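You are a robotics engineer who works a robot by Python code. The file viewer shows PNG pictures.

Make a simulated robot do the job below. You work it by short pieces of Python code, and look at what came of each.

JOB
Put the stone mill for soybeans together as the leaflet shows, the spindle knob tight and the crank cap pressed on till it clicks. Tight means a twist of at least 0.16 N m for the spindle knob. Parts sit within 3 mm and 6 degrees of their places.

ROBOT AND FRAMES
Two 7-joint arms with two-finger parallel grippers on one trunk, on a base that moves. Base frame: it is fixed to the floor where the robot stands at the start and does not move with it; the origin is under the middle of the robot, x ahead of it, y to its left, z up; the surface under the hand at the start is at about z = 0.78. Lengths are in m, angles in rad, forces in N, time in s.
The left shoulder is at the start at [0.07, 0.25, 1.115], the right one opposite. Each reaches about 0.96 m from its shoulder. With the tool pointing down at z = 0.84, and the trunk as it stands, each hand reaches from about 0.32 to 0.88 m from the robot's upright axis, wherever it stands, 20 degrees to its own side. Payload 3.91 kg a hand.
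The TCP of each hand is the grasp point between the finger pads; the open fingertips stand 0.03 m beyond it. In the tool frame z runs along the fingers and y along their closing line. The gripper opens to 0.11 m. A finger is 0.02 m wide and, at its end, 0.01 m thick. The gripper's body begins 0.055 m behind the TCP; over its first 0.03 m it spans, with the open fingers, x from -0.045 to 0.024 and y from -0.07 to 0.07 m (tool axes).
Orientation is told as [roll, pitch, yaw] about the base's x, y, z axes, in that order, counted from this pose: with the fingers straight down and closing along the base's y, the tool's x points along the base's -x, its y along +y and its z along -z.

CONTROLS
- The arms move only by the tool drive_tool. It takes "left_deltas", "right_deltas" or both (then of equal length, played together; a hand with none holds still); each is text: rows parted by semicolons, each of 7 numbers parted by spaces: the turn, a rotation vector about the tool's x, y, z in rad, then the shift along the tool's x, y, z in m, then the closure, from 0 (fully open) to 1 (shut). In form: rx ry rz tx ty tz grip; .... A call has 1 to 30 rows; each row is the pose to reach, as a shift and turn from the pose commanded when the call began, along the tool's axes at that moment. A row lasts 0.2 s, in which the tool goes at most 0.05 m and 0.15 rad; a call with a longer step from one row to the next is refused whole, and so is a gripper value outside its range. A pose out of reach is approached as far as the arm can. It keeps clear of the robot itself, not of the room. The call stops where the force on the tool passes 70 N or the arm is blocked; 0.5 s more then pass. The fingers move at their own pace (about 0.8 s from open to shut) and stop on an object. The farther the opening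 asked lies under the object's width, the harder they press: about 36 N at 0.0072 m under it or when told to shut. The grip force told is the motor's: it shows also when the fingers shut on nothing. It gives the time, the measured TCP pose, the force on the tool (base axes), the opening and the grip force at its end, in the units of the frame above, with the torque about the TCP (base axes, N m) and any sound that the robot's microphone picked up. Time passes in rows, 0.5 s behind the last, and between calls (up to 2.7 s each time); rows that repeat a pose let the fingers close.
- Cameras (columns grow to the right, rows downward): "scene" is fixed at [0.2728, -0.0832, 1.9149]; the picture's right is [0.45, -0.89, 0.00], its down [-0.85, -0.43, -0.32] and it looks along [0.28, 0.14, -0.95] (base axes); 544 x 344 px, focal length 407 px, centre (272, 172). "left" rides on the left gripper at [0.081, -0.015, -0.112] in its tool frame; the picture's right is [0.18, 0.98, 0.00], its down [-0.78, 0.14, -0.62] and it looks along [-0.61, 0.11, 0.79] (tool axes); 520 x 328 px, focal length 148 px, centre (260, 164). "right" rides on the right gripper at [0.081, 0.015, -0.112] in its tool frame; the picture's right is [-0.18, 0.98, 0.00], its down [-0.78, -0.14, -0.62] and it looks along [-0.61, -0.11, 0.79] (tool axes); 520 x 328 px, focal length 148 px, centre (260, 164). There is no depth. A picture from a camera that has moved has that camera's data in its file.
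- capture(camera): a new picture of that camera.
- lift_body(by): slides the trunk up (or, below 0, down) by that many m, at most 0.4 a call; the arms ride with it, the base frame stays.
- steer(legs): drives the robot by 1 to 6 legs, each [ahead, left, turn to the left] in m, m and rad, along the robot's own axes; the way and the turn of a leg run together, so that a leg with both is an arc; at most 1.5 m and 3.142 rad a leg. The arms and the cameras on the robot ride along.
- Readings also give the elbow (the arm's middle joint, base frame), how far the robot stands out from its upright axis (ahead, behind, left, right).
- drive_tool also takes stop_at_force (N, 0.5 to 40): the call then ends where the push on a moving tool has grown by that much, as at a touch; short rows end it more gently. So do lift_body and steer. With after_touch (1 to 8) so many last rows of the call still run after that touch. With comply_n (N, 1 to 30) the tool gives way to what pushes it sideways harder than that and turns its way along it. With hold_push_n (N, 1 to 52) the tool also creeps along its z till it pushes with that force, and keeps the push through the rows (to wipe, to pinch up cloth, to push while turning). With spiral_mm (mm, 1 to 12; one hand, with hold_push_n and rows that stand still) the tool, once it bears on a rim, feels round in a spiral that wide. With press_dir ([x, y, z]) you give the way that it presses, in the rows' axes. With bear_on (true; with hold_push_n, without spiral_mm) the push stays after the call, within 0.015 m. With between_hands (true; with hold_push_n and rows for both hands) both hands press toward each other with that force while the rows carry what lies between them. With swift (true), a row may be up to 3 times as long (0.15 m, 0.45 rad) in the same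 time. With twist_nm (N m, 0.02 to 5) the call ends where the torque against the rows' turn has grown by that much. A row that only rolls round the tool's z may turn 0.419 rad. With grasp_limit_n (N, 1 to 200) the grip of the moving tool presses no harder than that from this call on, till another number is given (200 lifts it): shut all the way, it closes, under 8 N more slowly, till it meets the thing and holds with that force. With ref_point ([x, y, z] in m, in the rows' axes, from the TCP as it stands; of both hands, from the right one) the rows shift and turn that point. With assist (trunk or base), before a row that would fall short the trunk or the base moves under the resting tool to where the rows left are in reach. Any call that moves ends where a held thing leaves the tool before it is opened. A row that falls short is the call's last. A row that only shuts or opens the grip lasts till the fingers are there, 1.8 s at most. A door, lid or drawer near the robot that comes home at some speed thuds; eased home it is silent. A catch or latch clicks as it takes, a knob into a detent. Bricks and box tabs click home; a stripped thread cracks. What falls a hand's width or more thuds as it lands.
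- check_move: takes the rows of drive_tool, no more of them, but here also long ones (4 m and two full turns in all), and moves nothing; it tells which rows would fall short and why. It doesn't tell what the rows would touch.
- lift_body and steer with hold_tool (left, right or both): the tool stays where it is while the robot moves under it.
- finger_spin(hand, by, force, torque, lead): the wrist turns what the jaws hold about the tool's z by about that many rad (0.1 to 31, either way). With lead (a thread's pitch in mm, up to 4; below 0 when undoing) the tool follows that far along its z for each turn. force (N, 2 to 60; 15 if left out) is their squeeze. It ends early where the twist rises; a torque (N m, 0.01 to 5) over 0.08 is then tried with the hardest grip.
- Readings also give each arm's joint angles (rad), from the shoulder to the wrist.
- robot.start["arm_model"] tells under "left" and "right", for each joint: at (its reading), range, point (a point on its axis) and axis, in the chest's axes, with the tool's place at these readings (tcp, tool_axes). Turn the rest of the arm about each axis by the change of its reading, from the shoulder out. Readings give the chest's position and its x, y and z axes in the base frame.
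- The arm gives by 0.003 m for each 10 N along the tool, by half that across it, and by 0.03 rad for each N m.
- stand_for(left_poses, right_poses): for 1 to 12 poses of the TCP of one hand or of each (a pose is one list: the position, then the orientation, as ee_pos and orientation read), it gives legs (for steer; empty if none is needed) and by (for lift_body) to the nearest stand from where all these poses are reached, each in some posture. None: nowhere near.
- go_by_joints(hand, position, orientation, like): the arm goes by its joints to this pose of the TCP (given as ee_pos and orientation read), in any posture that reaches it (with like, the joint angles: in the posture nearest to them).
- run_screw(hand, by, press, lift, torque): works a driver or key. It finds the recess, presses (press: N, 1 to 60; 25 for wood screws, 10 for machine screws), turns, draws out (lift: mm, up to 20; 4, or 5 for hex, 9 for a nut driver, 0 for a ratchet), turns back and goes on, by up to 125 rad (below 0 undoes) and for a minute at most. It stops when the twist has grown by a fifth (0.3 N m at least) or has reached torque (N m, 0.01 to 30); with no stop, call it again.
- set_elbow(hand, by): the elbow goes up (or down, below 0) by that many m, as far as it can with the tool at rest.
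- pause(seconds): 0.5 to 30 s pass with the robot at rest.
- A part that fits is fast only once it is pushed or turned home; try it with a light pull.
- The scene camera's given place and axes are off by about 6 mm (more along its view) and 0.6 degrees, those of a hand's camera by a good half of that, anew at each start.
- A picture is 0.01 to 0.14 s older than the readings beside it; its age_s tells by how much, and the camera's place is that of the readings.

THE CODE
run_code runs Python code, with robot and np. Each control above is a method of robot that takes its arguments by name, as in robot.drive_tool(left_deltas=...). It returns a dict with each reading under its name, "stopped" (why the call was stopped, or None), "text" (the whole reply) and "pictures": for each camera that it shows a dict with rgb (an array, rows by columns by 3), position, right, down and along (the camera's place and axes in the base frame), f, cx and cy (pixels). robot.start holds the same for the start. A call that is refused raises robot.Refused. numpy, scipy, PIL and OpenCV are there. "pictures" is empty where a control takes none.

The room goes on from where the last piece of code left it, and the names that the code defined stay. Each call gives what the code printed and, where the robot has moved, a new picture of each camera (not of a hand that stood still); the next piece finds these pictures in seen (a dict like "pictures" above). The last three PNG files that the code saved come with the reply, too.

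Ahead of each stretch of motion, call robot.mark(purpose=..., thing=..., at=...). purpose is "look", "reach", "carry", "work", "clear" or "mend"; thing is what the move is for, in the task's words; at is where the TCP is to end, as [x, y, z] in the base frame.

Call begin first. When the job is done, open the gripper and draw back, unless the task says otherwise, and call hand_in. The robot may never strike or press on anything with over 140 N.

Request:
begin()

```text
The code runs in /workdir/runs/start0.
time: 0.0
left_ee_pos: [0.477, 0.3287, 1.099]
left_orientation: [-0.001, 0.002, -0.001]
left_force: [0.4, -0.1, 0.2]
left_torque: [0.02, -0.03, -0.01]
left_grip_width: 0.1098
left_finger_force: 0.0
left_joint angles: [1.595, 1.08, -1.093, 2.016, -1.332, 2.011, -2.15]
left_elbow: [0.276, 0.5933, 1.1273]
right_ee_pos: [0.5666, -0.1088, 1.0428]
right_orientation: [-0.002, 0.001, 0.001]
right_force: [0.6, -0.8, -0.2]
right_torque: [0.02, 0.05, 0.01]
right_grip_width: 0.1101
right_finger_force: 0.1
right_joint angles: [1.463, 0.489, -1.11, 1.745, -1.6, 1.99, -1.913]
right_elbow: [0.4309, -0.4245, 1.0864]
trunk travel left (down, up): [-0.55, 0.39]
robot x, y, heading: [0.0001, -0.001, -0.001]
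stands out: [0.618, 0.29, 0.677, 0.501]
chest position: [0.0048, 0.0016, 1.1151]
chest axes: [[1.0, 0.0, -0.0039], [0.0, 1.0, -0.0009], [0.0039, 0.0009, 1.0]]
at 0 s; pictures: scene, right, left
```

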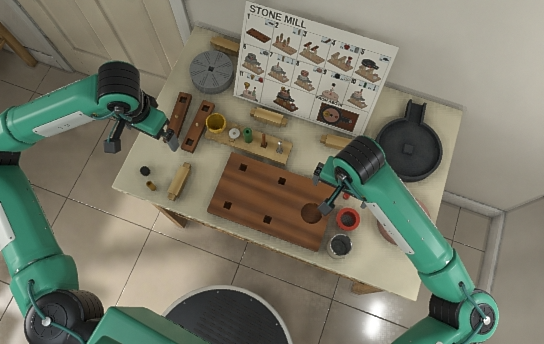

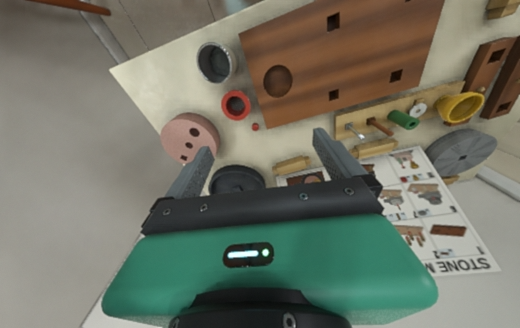

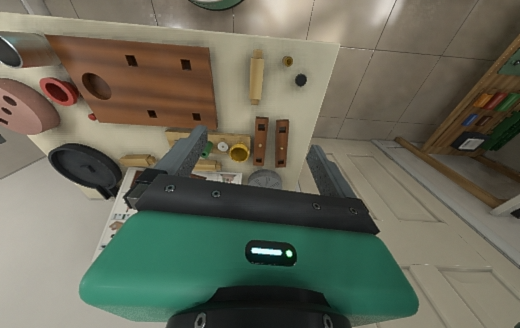

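```python
from PIL import Image
import cv2
print(robot.start.keys())
P=robot.start['pictures']
for k,v in P.items():
    print(k,{a:(b if a!='rgb' else b.shape) for a,b in v.items()})
def crop(p,x0,y0,x1,y1,s,name):
    im=Image.fromarray(p['rgb'] if isinstance(p,dict) else p).crop((x0,y0,x1,y1)).resize((int((x1-x0)*s),int((y1-y0)*s)),Image.LANCZOS); im.save(name)
crop(P['scene'],225,0,405,140,7,'a.png')
crop(P['scene'],100,20,470,310,3.5,'b.png')
print(robot.start['arm_model'])
```

```text
dict_keys(['stopped', 'text', 'time', 'left_ee_pos', 'left_orientation', 'left_force', 'left_torque', 'left_grip_width', 'left_finger_force', 'left_joint angles', 'left_elbow', 'right_ee_pos', 'right_orientation', 'right_force', 'right_torque', 'right_grip_width', 'right_finger_force', 'right_joint angles', 'right_elbow', 'trunk travel left (down, up)', 'robot x, y, heading', 'stands out', 'chest position', 'chest axes', 'pictures', 'arm_model'])
scene {'position': array([ 0.2728, -0.0832,  1.9149]), 'right': array([ 0.4521, -0.892 ,  0.    ]), 'down': array([-0.8453, -0.4285, -0.3192]), 'along': array([ 0.2847,  0.1443, -0.9477]), 'f': 407.3, 'cx': 272.0, 'cy': 172.0, 'age_s': 0.07, 'rgb': (344, 544, 3)}
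right {'position': array([ 0.4852, -0.095 ,  1.1569]), 'right': array([ 0.1777,  0.9841, -0.0011]), 'down': array([ 0.7752, -0.1393,  0.6162]), 'along': array([ 0.6062, -0.1103, -0.7876]), 'f': 148.2, 'cx': 260.0, 'cy': 164.0, 'age_s': 0.027, 'rgb': (328, 520, 3)}
left {'position': array([0.3964, 0.312 , 1.2096]), 'right': array([-0.1793,  0.9838, -0.0015]), 'down': array([0.777 , 0.1426, 0.6132]), 'along': array([ 0.6035,  0.1087, -0.7899]), 'f': 148.2, 'cx': 260.0, 'cy': 164.0, 'age_s': 0.03, 'rgb': (328, 520, 3)}
{'left': {'at': [1.59506, 1.08106, -1.09293, 2.0162, -1.33116, 2.01044, -2.14955], 'range': [[-1.15192, 2.96706], [-0.40143, 2.56563], [-2.56563, 2.56563], [0.03491, 2.51327], [-2.86234, 2.86234], [-2.00713, 2.00713], [-3.00197, 3.00197]], 'point': [[0.0657, 0.1734, 0.0007], [0.0657, 0.249, 0.0008], [0.1221, 0.3549, 0.0025], [0.2692, 0.5937, 0.016], [0.3427, 0.5163, 0.0711], [0.4666, 0.3257, 0.1789], [0.4669, 0.3257, 0.1239]], 'axis': [[0.0, -1.0, -0.0009], [-0.0281, -0.0009, 0.9996], [-0.4703, -0.8824, -0.014], [0.4306, -0.2156, -0.8764], [-0.4925, 0.7576, -0.4284], [0.8369, 0.5474, 0.0058], [-0.0065, -0.0006, 1.0]], 'slides': [False, False, False, False, False, False, False], 'tcp': [0.4678, 0.3258, -0.0111], 'tool_axes': [[-1.0, -0.0005, -0.0065], [-0.0005, 1.0, 0.0006], [0.0065, 0.0006, -1.0]]}, 'right': {'at': [1.46311, 0.48817, -1.10951, 1.74533, -1.60047, 1.99002, -1.9134], 'range': [[-1.15192, 2.96706], [-0.40143, 2.56563], [-2.56563, 2.56563], [0.03491, 2.51327], [-2.86234, 2.86234], [-2.00713, 2.00713], [-3.00197, 3.00197]], 'point': [[0.0657, -0.1754, 0.0004], [0.0657, -0.251, 0.0004], [0.1711, -0.3072, -0.0107], [0.4264, -0.4227, -0.0284], [0.4813, -0.3274, 0.0197], [0.5578, -0.111, 0.1228], [0.5582, -0.111, 0.0678]], 'axis': [[0.0, -1.0, -0.0009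], [-0.1036, 0.0008, -0.9946], [0.8784, -0.4689, -0.0919], [-0.1148, -0.3939, 0.912], [0.3042, 0.86, 0.4097], [-0.9418, 0.3361, -0.0061], [0.0067, 0.0008, -1.0]], 'slides': [False, False, False, False, False, False, False], 'tcp': [0.5591, -0.1109, -0.0672], 'tool_axes': [[-1.0, 0.0001, -0.0067], [0.0001, 1.0, 0.0008], [0.0067, 0.0008, -1.0]]}}
at 0 s; pictures: a.png, b.png
```

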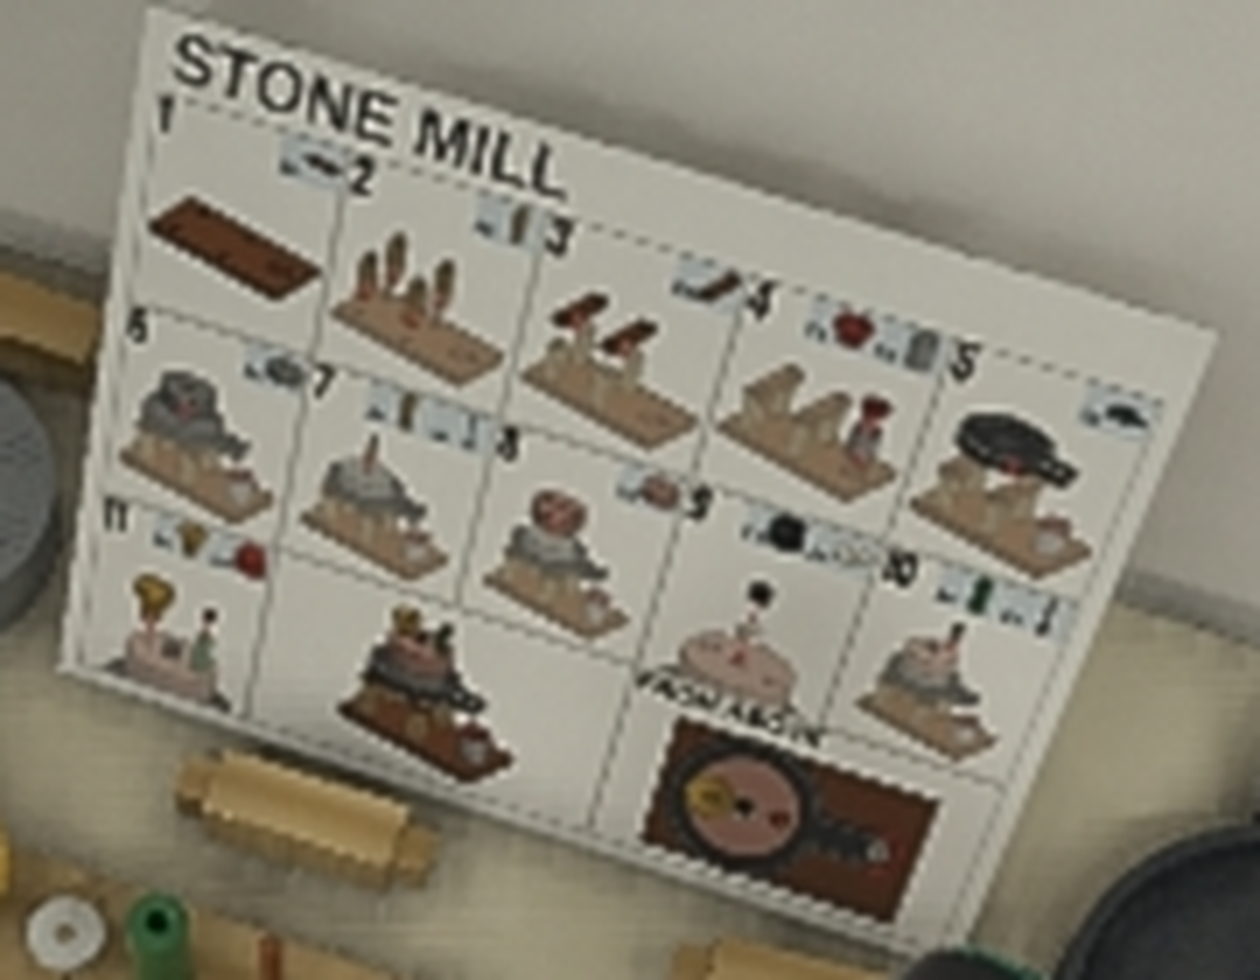

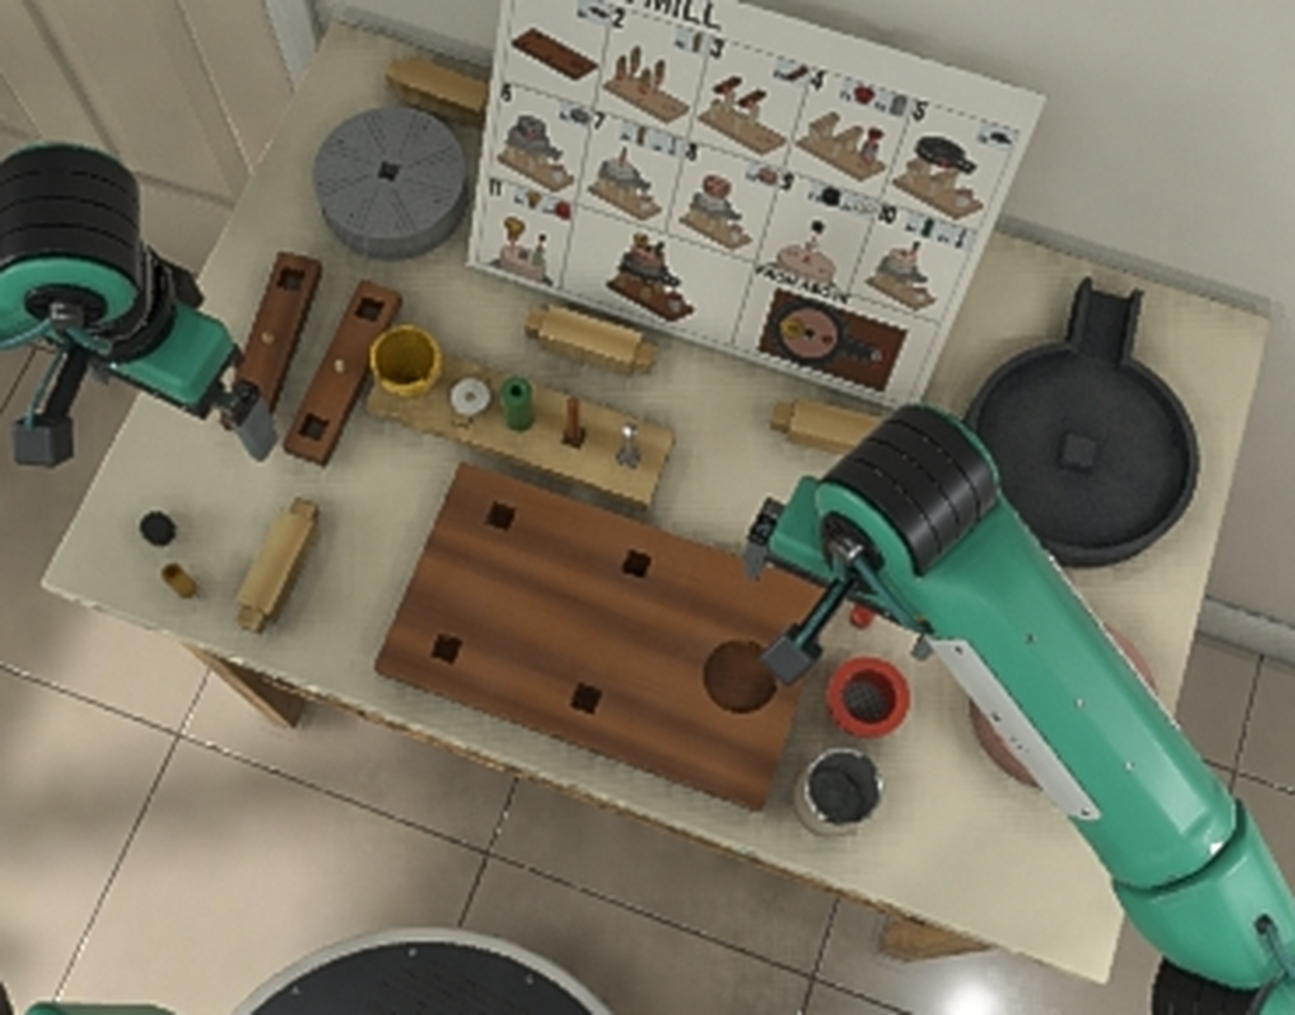

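```python
def cap(cam,n=6):
    ims=[];
    for i in range(n):
        r=robot.capture(camera=cam); p=r['pictures'][cam]; ims.append(p['rgb'].astype(float))
    p=dict(p); p['rgb']=np.clip(np.mean(ims,0),0,255).astype(np.uint8); p['f32']=np.mean(ims,0).astype(np.float32)
    return p
S0=cap('scene',12); R0=cap('right',8); L0=cap('left',8)
def proj(p,X):
    X=np.asarray(X,float); d=X-p['position']
    z=d@p['along']; return np.stack([p['cx']+p['f']*(d@p['right'])/z, p['cy']+p['f']*(d@p['down'])/z],-1)
def ray(p,u,v):
    d=p['along']+p['right']*(u-p['cx'])/p['f']+p['down']*(v-p['cy'])/p['f']; return d/np.linalg.norm(d)
def onz(p,u,v,z):
    d=ray(p,u,v); return p['position']+d*(z-p['position'][2])/d[2]
def ortho(p,z,x0,x1,y0,y1,res,name=None,grid=0.05):
    xs=np.arange(x1,x0,-res); ys=np.arange(y1,y0,-res)
    X,Y=np.meshgrid(xs,ys,indexing='ij')
    uv=proj(p,np.stack([X,Y,np.full_like(X,z)],-1)).astype(np.float32)-0.5
    im=cv2.remap(p['rgb'],uv[...,0],uv[...,1],cv2.INTER_CUBIC)
    if grid:
        ov=im.copy()
        for x in np.arange(np.ceil(x0/grid)*grid,x1,grid):
            r=int(round((x1-x)/res)); cv2.line(ov,(0,r),(im.shape[1],r),(0,255,255),1); cv2.putText(im,'%.3g'%x,(2,r-2),0,0.4,(255,0,255),1)
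        for y in np.arange(np.ceil(y0/grid)*grid,y1,grid):
            c=int(round((y1-y)/res)); cv2.line(ov,(c,0),(c,im.shape[0]),(0,255,255),1); cv2.putText(im,'%.3g'%(round(y,4)+0),(c+2,12),0,0.4,(255,0,255),1)
        im=cv2.addWeighted(im,0.8,ov,0.2,0)
    if name: Image.fromarray(im).save(name)
    return im
ortho(S0,0.78,0.3,1.05,-0.55,0.55,0.0008,'a.png')
crop(S0,225,0,405,140,8,'b.png')
crop(R0,100,0,520,290,3.5,'c.png')
print(robot.capture(camera='scene')['text'])
```

```text
taken
at 0 s; pictures: a.png, b.png, c.png
```

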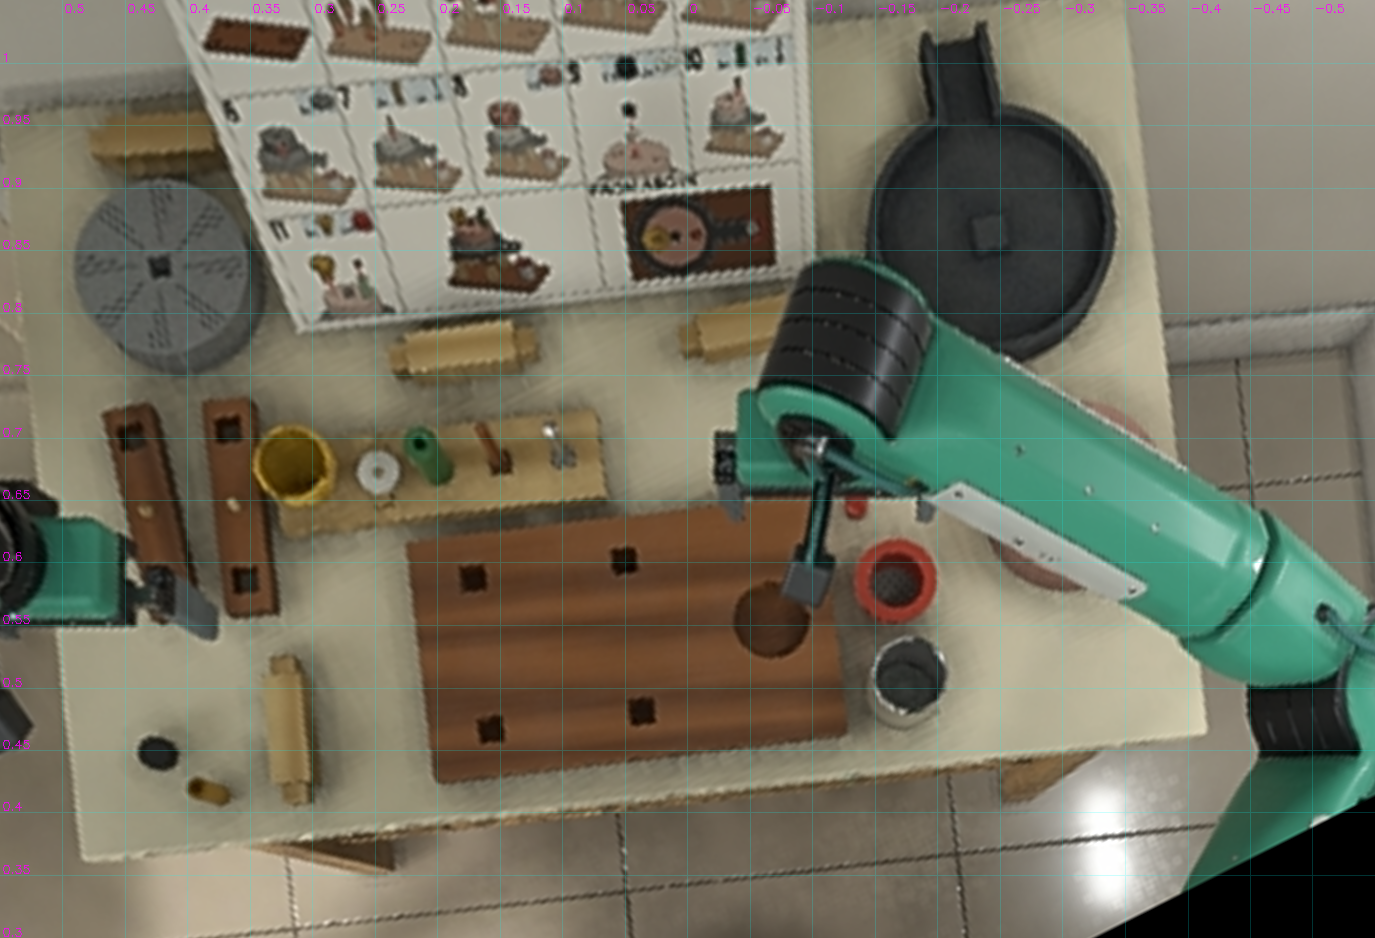

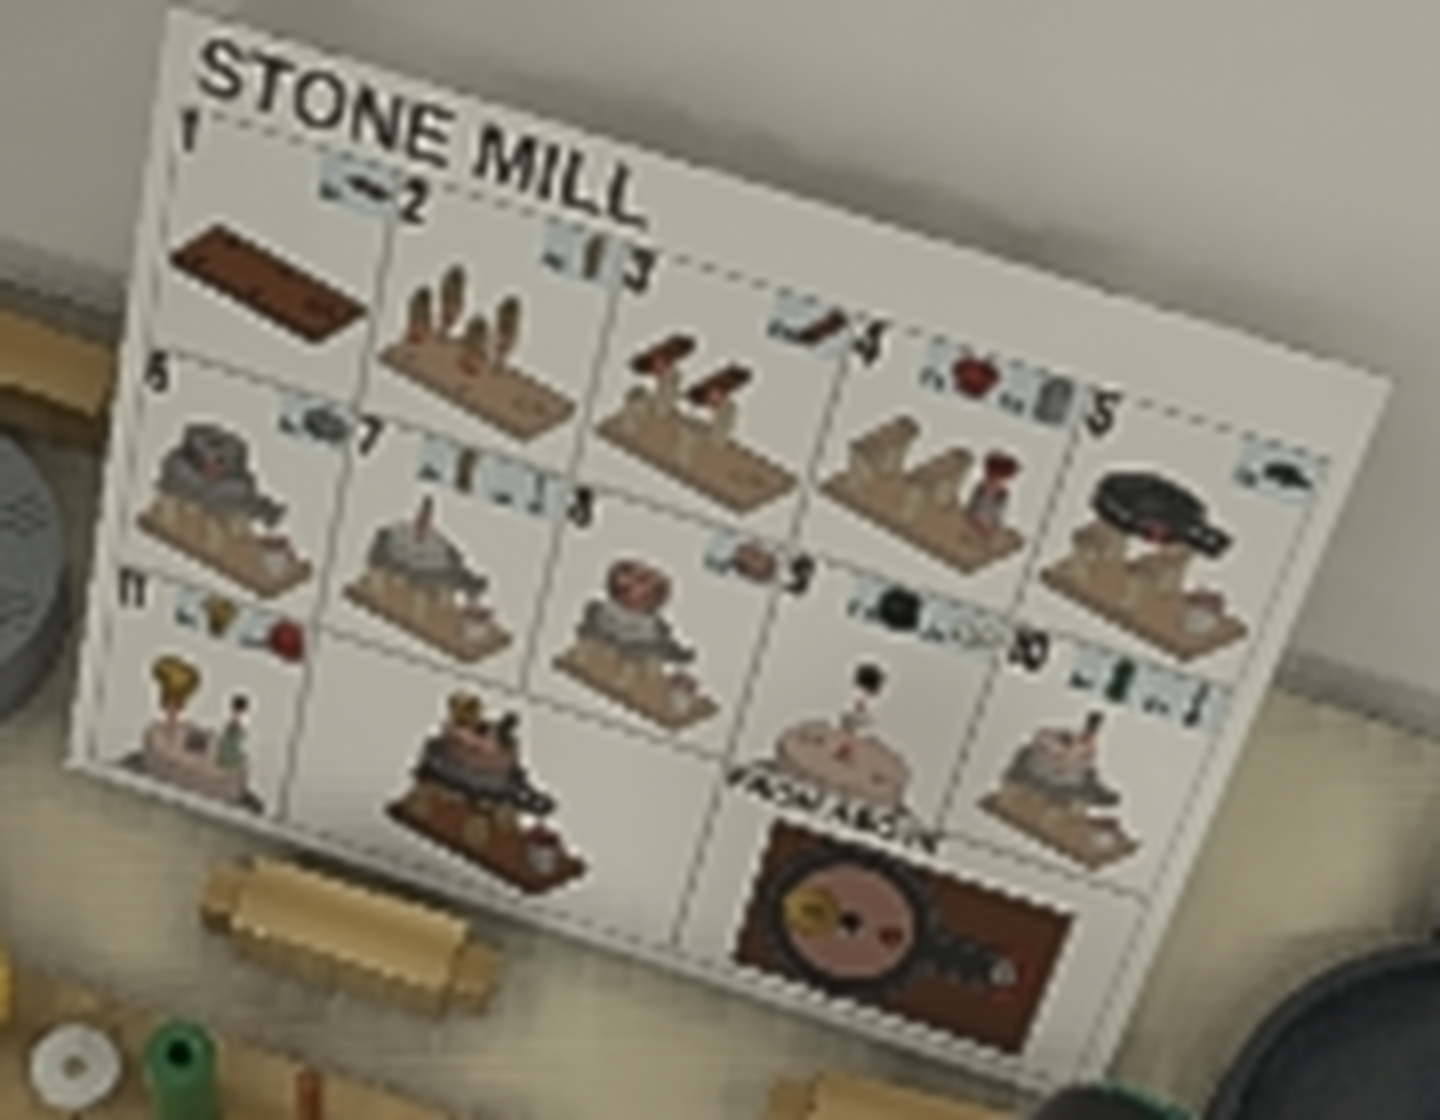

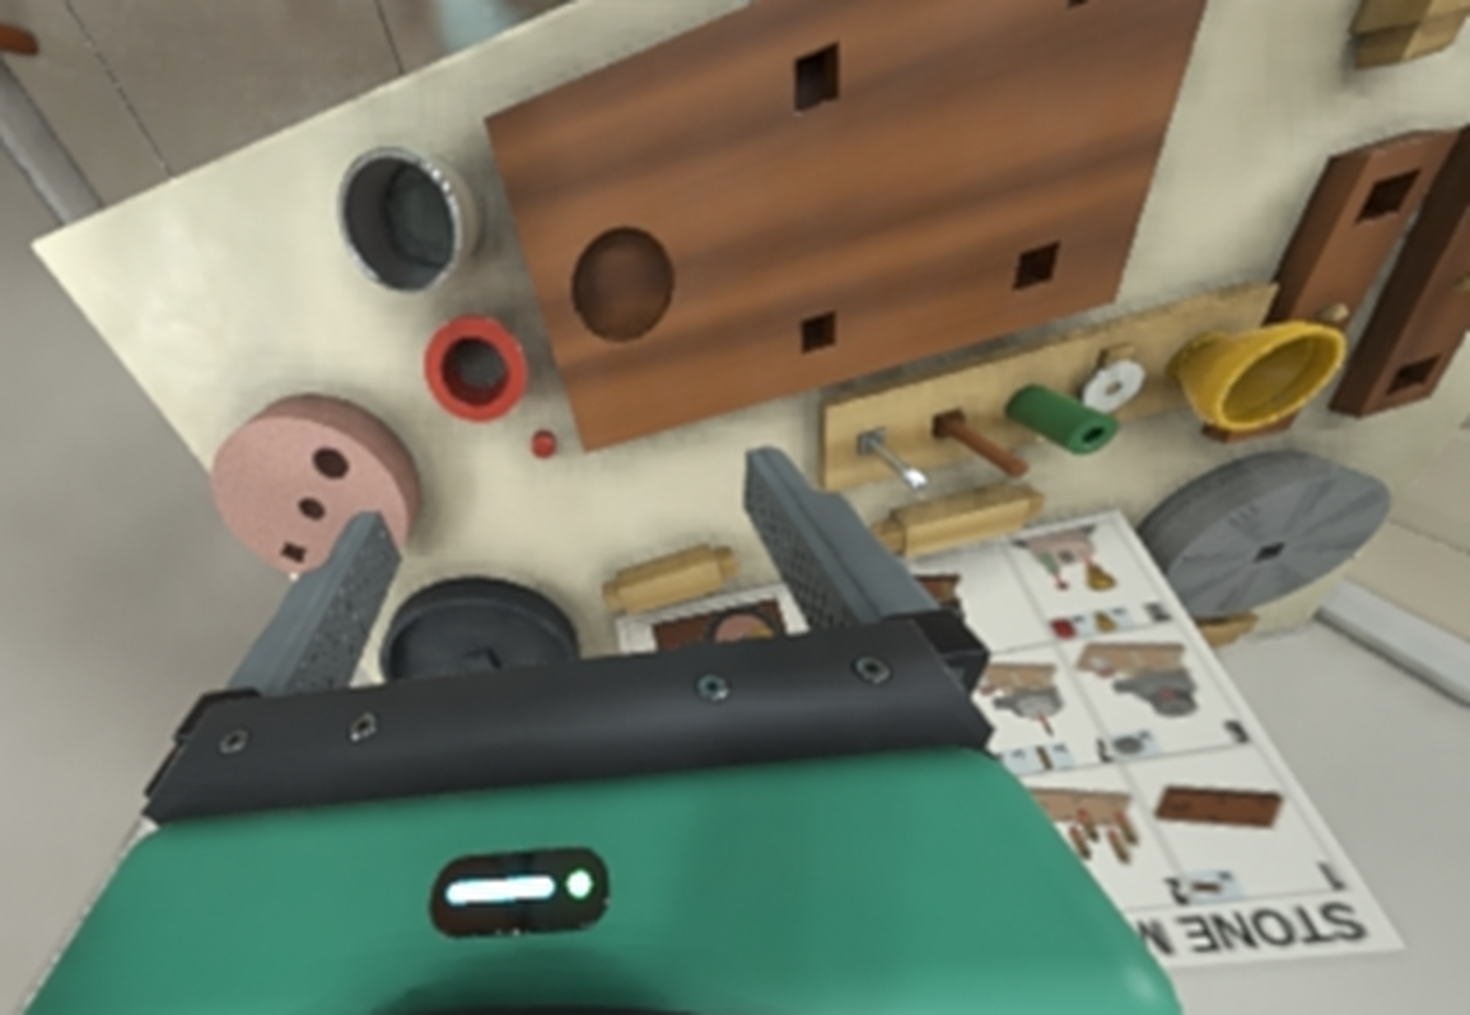

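```python
src=np.float32([[225+170/8,8/8],[225+1392/8,380/8],[225+1095/8,1105/8],[225+68/8,765/8]])-0.5
W,H=1500,1100
M=cv2.getPerspectiveTransform(np.float32([[0,0],[W,0],[W,H],[0,H]]),src)
im=cv2.warpPerspective(S0['rgb'],M,(W,H),flags=cv2.INTER_LANCZOS4|cv2.WARP_INVERSE_MAP)
Image.fromarray(im).save('a.png')
crop(L0,0,10,340,210,4.5,'b.png')
crop(S0,120,30,310,210,7,'c.png')
```

```text
at 0 s; pictures: a.png, b.png, c.png
```

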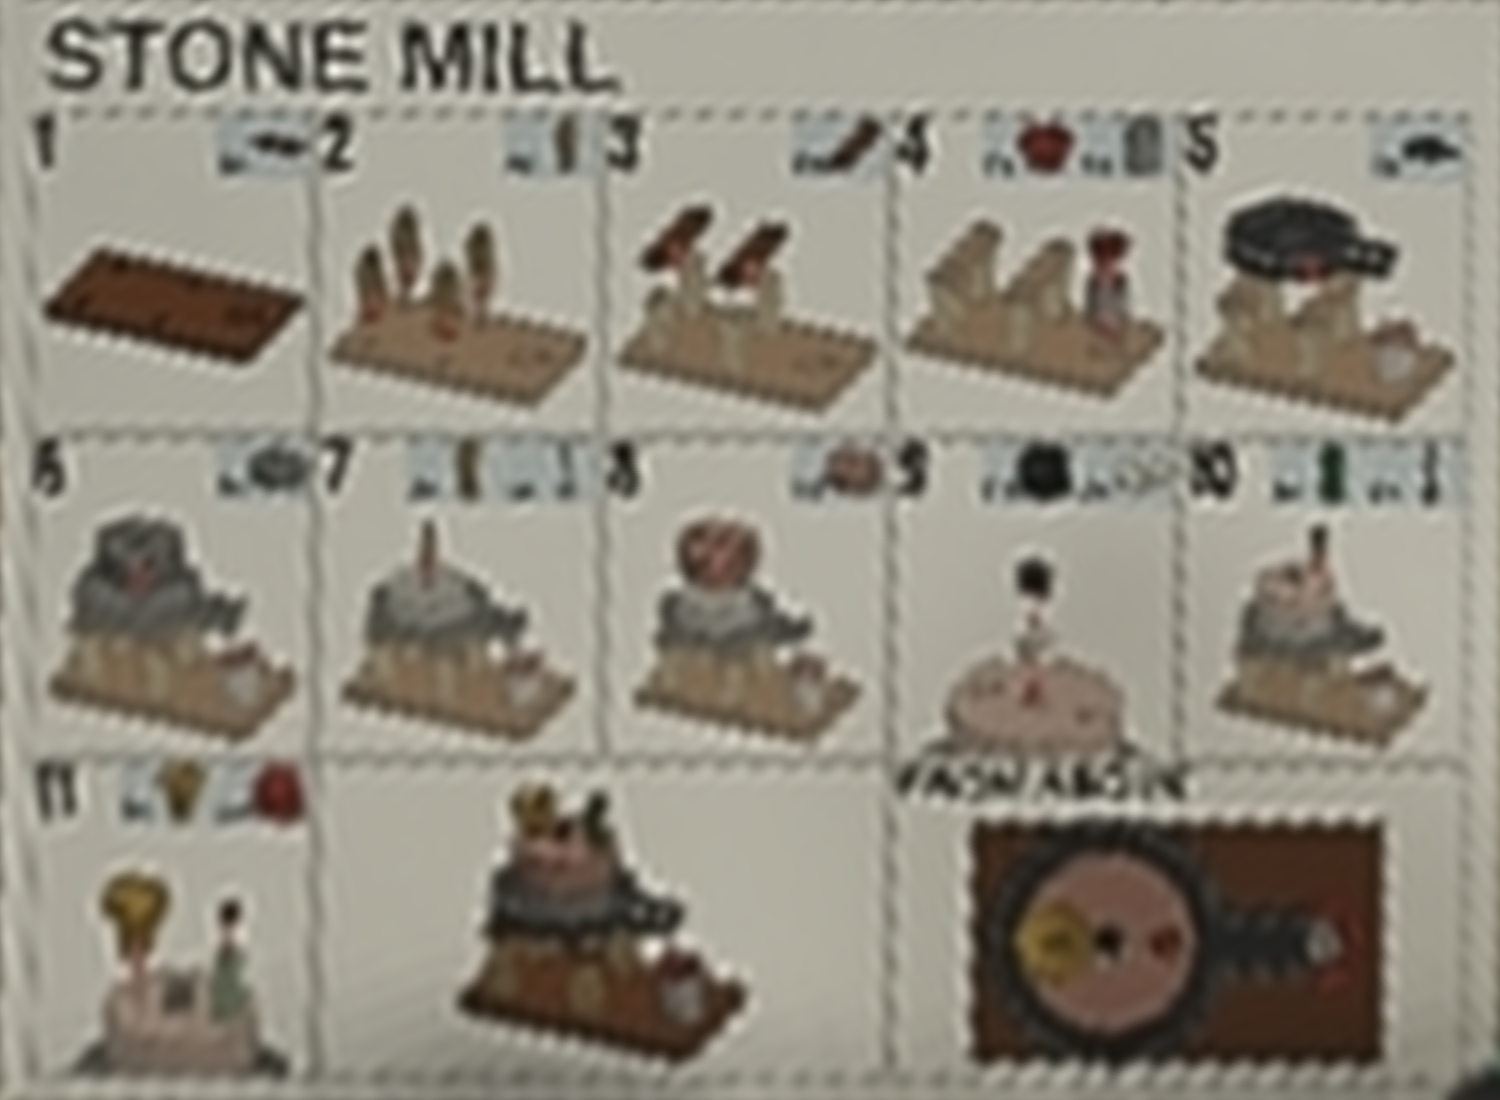

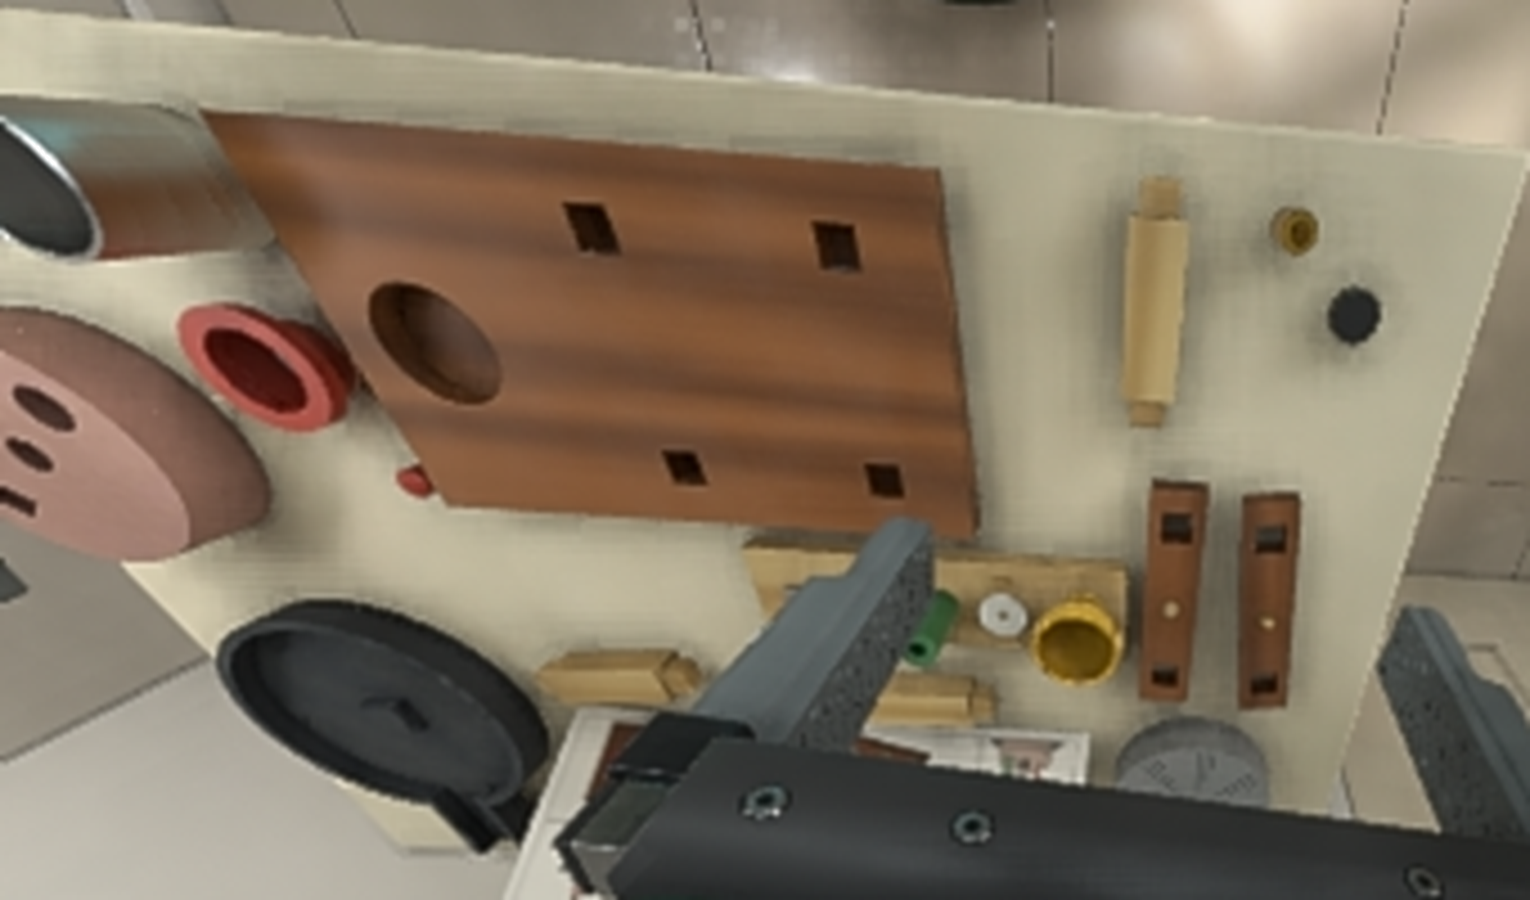

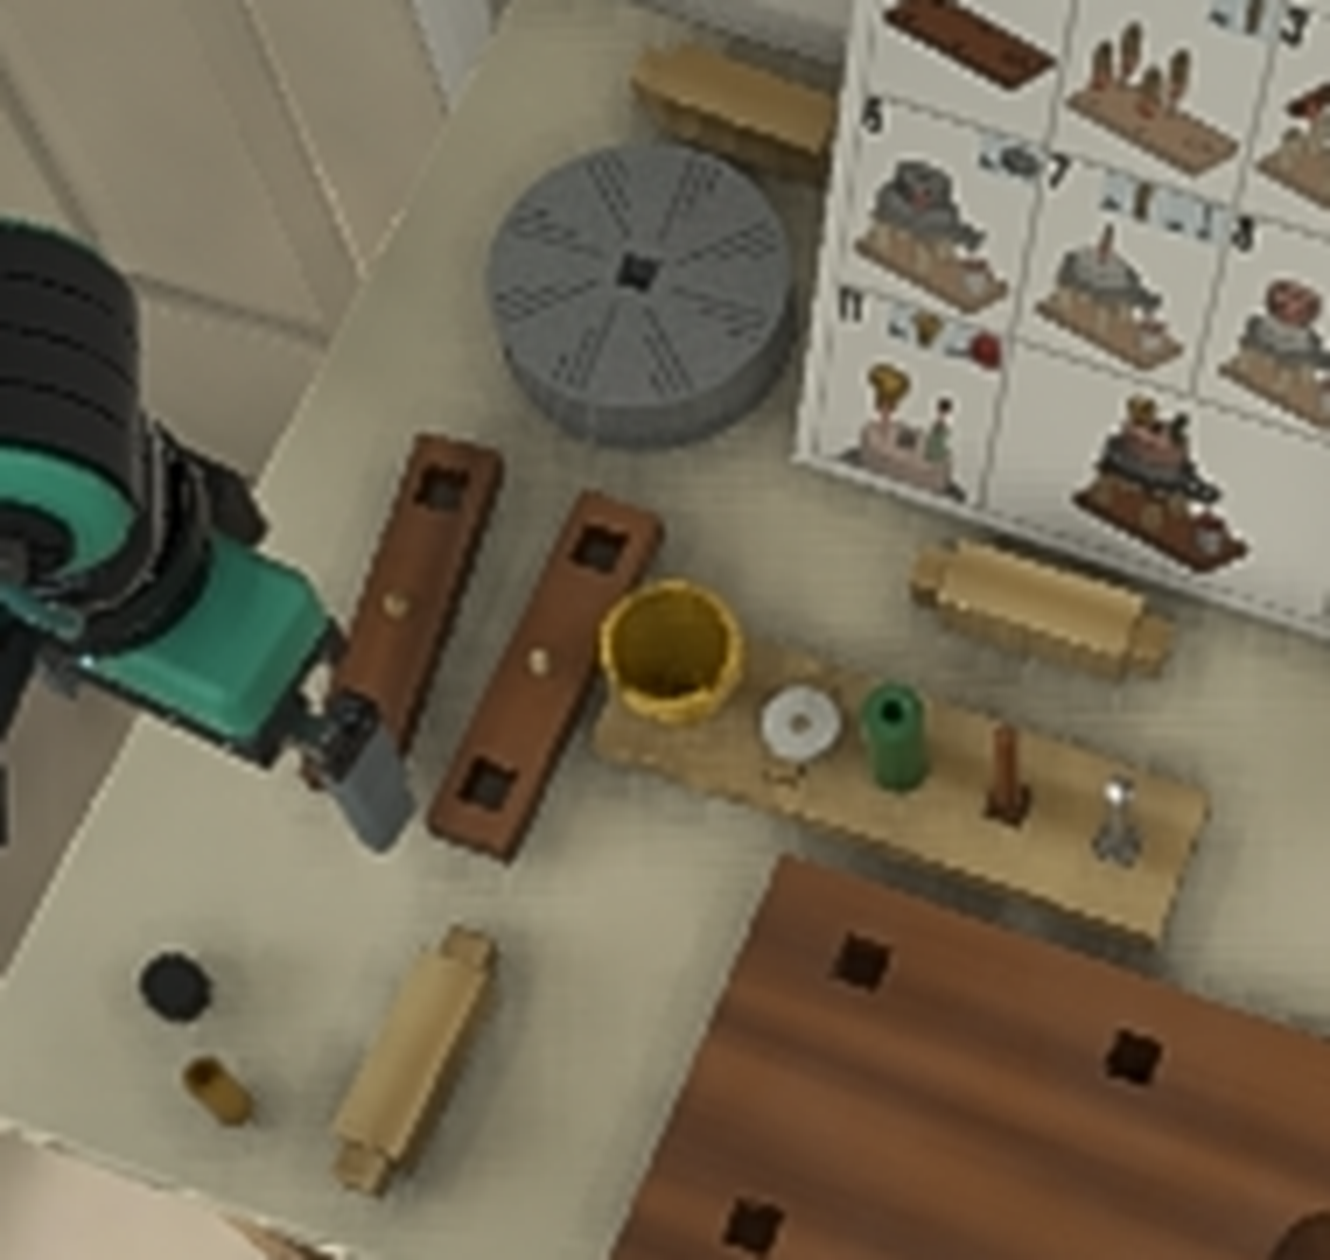

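```python
np.set_printoptions(precision=4,suppress=True,linewidth=160)
def tri(obs):
    A=np.zeros((3,3));b=np.zeros(3)
    for p,(u,v) in obs:
        d=ray(p,u,v); M=np.eye(3)-np.outer(d,d); A+=M; b+=M@p['position']
    X=np.linalg.solve(A,b)
    return X,[np.round(proj(p,X)-np.array(uv),1) for p,uv in obs]
sc=lambda x,y:(S0,(120+x/7,30+y/7))
sb=lambda x,y:(S0,(100+x/3.5,20+y/3.5))
rc=lambda x,y:(R0,(100+x/3.5,y/3.5))
lc=lambda x,y:(L0,(x/4.5,10+y/4.5))
T={
'hFL':[sc(862,962),rc(1036,266),lc(885,480)],
'hFR':[sc(1133,1057),rc(818,332),lc(685,468)],
'hNL':[sc(753,1224),lc(837,247)],
'hNR':[sb(586,697),rc(816,78),lc(592,228)],
'cNR':[sb(762,808),rc(485,121),lc(202,110)],
'cFL':[sc(781,856),rc(1115,300),lc(975,532)],
'cFR':[rc(585,451),lc(447,505)],
'cNL':[sb(375,665),lc(940,168)],
'recess':[sb(740,676),rc(623,283),lc(435,343)],
'tabNR':[sb(1106,980),rc(31,243)],
'tabNL':[sb(42,583),lc(1527,153)],
'bedhole':[sc(638,272),rc(1269,551)],
'washer':[sc(800,722),rc(1114,384),lc(1002,615)],
'green':[sc(891,710),rc(1093,434),lc(919,650)],
'hopper':[sc(672,648),rc(1272,372),lc(1078,650)],
'crank':[sc(1004,733),rc(1018,467)],
'crankfoot':[sc(1008,803),rc(948,423)],
'spindle':[sc(1119,790),rc(915,480)],
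'spinfoot':[sc(1116,845),rc(871,441)],
'railpin1':[sc(540,660),rc(1333,313),lc(1171,608)],
'railpin2':[sc(396,602),lc(1268,623)],
'rail1N':[sc(489,782),rc(1391,193),lc(1177,528)],
'rail1F':[sc(599,548),lc(1164,677)],
'rail2F':[sc(441,487),rc(1412,373),lc(1264,684)],
'knob':[sc(175,985),lc(1354,315)],
'bush':[sc(204,1075),lc(1298,232)],
'cup':[sb(845,787),rc(399,220)],
'strainer':[sb(869,695),rc(475,369),lc(255,368)],
'cap':[sb(862,615),rc(543,443),lc(415,480)],
'boss':[sb(1078,450),lc(392,712)],
'runfeed':[rc(331,463),lc(44,407)],
'runcen':[rc(311,509),lc(30,455)],
'leafBL':[sc(795,460),rc(1119,510),lc(1088,732)],
'leafTL':[(S0,(225+170/8,8/8)),rc(1404,947)],
'leafBR':[rc(614,617),lc(577,708)],
}
for k,o in T.items():
    X,e=tri(o); print(k,X,*e)
```

```text
hFL [0.5767 0.1663 0.8095] [-0.8  0.8] [-0.8 -0.6] [-0.1  1.7]
hFR [0.5912 0.0479 0.8085] [-0.4  0.8] [-0.3 -0.8] [0.3 1.7]
hNL [0.4585 0.152  0.8092] [-0.7  1.3] [0.  2.1]
hNR [0.4727 0.0338 0.8089] [-0.5  1.5] [ 0.3 -0.5] [0.6 2.5]
cNR [ 0.4579 -0.1277  0.8068] [0.1 1.5] [ 0.7 -1.6] [1.5 3.3]
cFL [0.6034 0.2197 0.8079] [-1.   0.6] [-1.2 -1.2] [-0.3  1.9]
cFR [ 0.6426 -0.1066  0.8075] [-0.4 -1.4] [0.3 1.3]
cNL [0.4198 0.1995 0.7969] [-1.4  1.7] [-0.5  3.3]
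recess [ 0.5434 -0.0677  0.8087] [-0.2  1.4] [ 0.2 -0.6] [0.8 2.2]
tabNR [ 0.4639 -0.41    0.7945] [-0.   0.1] [0.  0.1]
tabNL [0.3601 0.4698 0.8132] [-0.9 -0.1] [-1.3  0.4]
bedhole [0.8109 0.3996 0.8315] [-0.2  0.2] [-0.2  0.3]
washer [0.6585 0.2398 0.8119] [-0.8  0.8] [-1.  -0.2] [-0.1  1.2]
green [0.6648 0.1963 0.8575] [-0.7  0.5] [-1.1 -0.7] [-0.2  1.3]
hopper [0.6524 0.2948 0.8452] [-1.3  0.5] [-1.7  0.8] [-0.5  0.5]
crank [0.6705 0.1457 0.8768] [-0.2  0.2] [-0.2  0.4]
crankfoot [0.6695 0.1441 0.8096] [-0.  0.] [ 0. -0.]
spindle [0.6747 0.0956 0.8657] [ 0.1 -0.1] [ 0.1 -0.2]
spinfoot [0.6744 0.0955 0.8075] [ 0.2 -0.1] [ 0.1 -0.2]
railpin1 [0.6356 0.3544 0.8075] [-0.9  0.6] [-1.3 -0.9] [-0.4  1.5]
railpin2 [0.6393 0.429  0.7912] [0.  0.1] [0.1 0.1]
rail1N [0.5765 0.3468 0.805 ] [-1.4  0.9] [-1.7  0.5] [-0.7  1.3]
rail1F [0.7017 0.3626 0.7916] [0.1 0.2] [0.1 0.2]
rail2F [0.689  0.4364 0.8043] [-1.   0.5] [-1.4 -0.2] [-0.4  1. ]
knob [0.4423 0.4206 0.7921] [-1.1  1. ] [-1.1  1.8]
bush [0.4099 0.3724 0.832 ] [-1.2  0.9] [-1.2  1.9]
cup [ 0.4906 -0.1703  0.8742] [-0.1  0.1] [-0.1  0.2]
strainer [ 0.5734 -0.1653  0.815 ] [0.  1.7] [ 0.5 -0.8] [1.  2.5]
cap [ 0.6394 -0.1354  0.7915] [0.2 1.2] [ 0.3 -1. ] [0.6 1.9]
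boss [ 0.8482 -0.2399  0.7991] [-0.1  2. ] [0.8 1.5]
runfeed [ 0.6115 -0.2814  0.8242] [-0.8 -1.8] [1.  1.9]
runcen [ 0.6438 -0.3123  0.824 ] [-0.7 -1.6] [0.7 1.7]
leafBL [0.7776 0.3095 0.7902] [-0.8  0.4] [-1.3 -1.3] [-0.3  1.6]
leafTL [0.9192 0.3199 1.0536] [-0.2  0.1] [-0.2  0.1]
leafBR [ 0.8254 -0.1048  0.7883] [-0.2 -1. ] [-0.2  0.9]
at 0 s; pictures: none, as the robot has not moved
```

```python
from scipy.spatial.transform import Rotation as Rot, Slerp
from scipy.optimize import least_squares
from scipy.ndimage import map_coordinates, gaussian_filter
from PIL import ImageDraw
RD=np.diag([-1.,1,-1])
def o2R(o): return Rot.from_euler('xyz',o).as_matrix()@RD
def R2o(R): return Rot.from_matrix(R@RD).as_euler('xyz')
ST=dict(robot.start)
def tool(h,st=None):
    st=st or ST
    return np.array(st[h+'_ee_pos'],float),o2R(st[h+'_orientation'])
print(ST['left_ee_pos'],ST['left_orientation'])
def camR(p): return np.stack([p['right'],p['down'],p['along']],1)
for h,p in (('left',L0),('right',R0)):
    t,R=tool(h); print(h,R.T@(p['position']-t)); print(R.T@camR(p)); print(repr(p['position']))
def view(p,box,s,name,curves=(),pts=(),col=(0,255,255),gain=1.0):
    x0,y0,x1,y1=[int(round(b)) for b in box]
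    a=p['rgb']
    if gain!=1: a=(255*(a/255.)**(1/gain)).astype(np.uint8)
    im=Image.fromarray(a).crop((x0,y0,x1,y1)).resize((int((x1-x0)*s),int((y1-y0)*s)),Image.BICUBIC)
    d=ImageDraw.Draw(im)
    for c in curves:
        uv=(proj(p,c)-[x0,y0])*s; d.line([tuple(q) for q in uv],fill=col,width=1)
    for q in pts:
        q=np.asarray(q,float)
        uv=((proj(p,q) if len(q)==3 else q)-[x0,y0])*s; d.ellipse([uv[0]-2,uv[1]-2,uv[0]+2,uv[1]+2],outline=(255,0,255))
    if name: im.save(name)
    return im
def fingers(t,R,w):
    cs=[]
    for sg in (1,-1):
        y0=sg*w/2;y1=sg*(w/2+0.01)
        cs.append(np.array([[.01,y0,-.03],[.01,y0,.03],[.01,y1,.03],[-.01,y1,.03],[-.01,y0,.03],[.01,y0,.03],[-.01,y0,.03],[-.01,y0,-.03]])@R.T+t)
    return cs
view(L0,(130,100,380,230),6,'a.png',fingers(*tool('left'),0.11))
view(R0,(140,100,390,230),6,'b.png',fingers(*tool('right'),0.11))
view(S0,(90,90,400,230),5,'c.png',fingers(*tool('right'),0.11)+fingers(*tool('left'),0.11))
```

```text
[0.477, 0.3287, 1.099] [-0.001, 0.002, -0.001]
left [ 0.0808 -0.0169 -0.1104]
[[ 0.1803 -0.7756 -0.605 ]
 [ 0.9836  0.1428  0.1101]
 [ 0.0009 -0.6149  0.7886]]
array([0.3964, 0.312 , 1.2096])
right [ 0.0815  0.0137 -0.114 ]
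[[-0.1787 -0.7744 -0.6069]
 [ 0.9839 -0.1413 -0.1093]
 [-0.001  -0.6167  0.7872]]
array([ 0.4852, -0.095 ,  1.1569])
at 0 s; pictures: a.png, b.png, c.png
```

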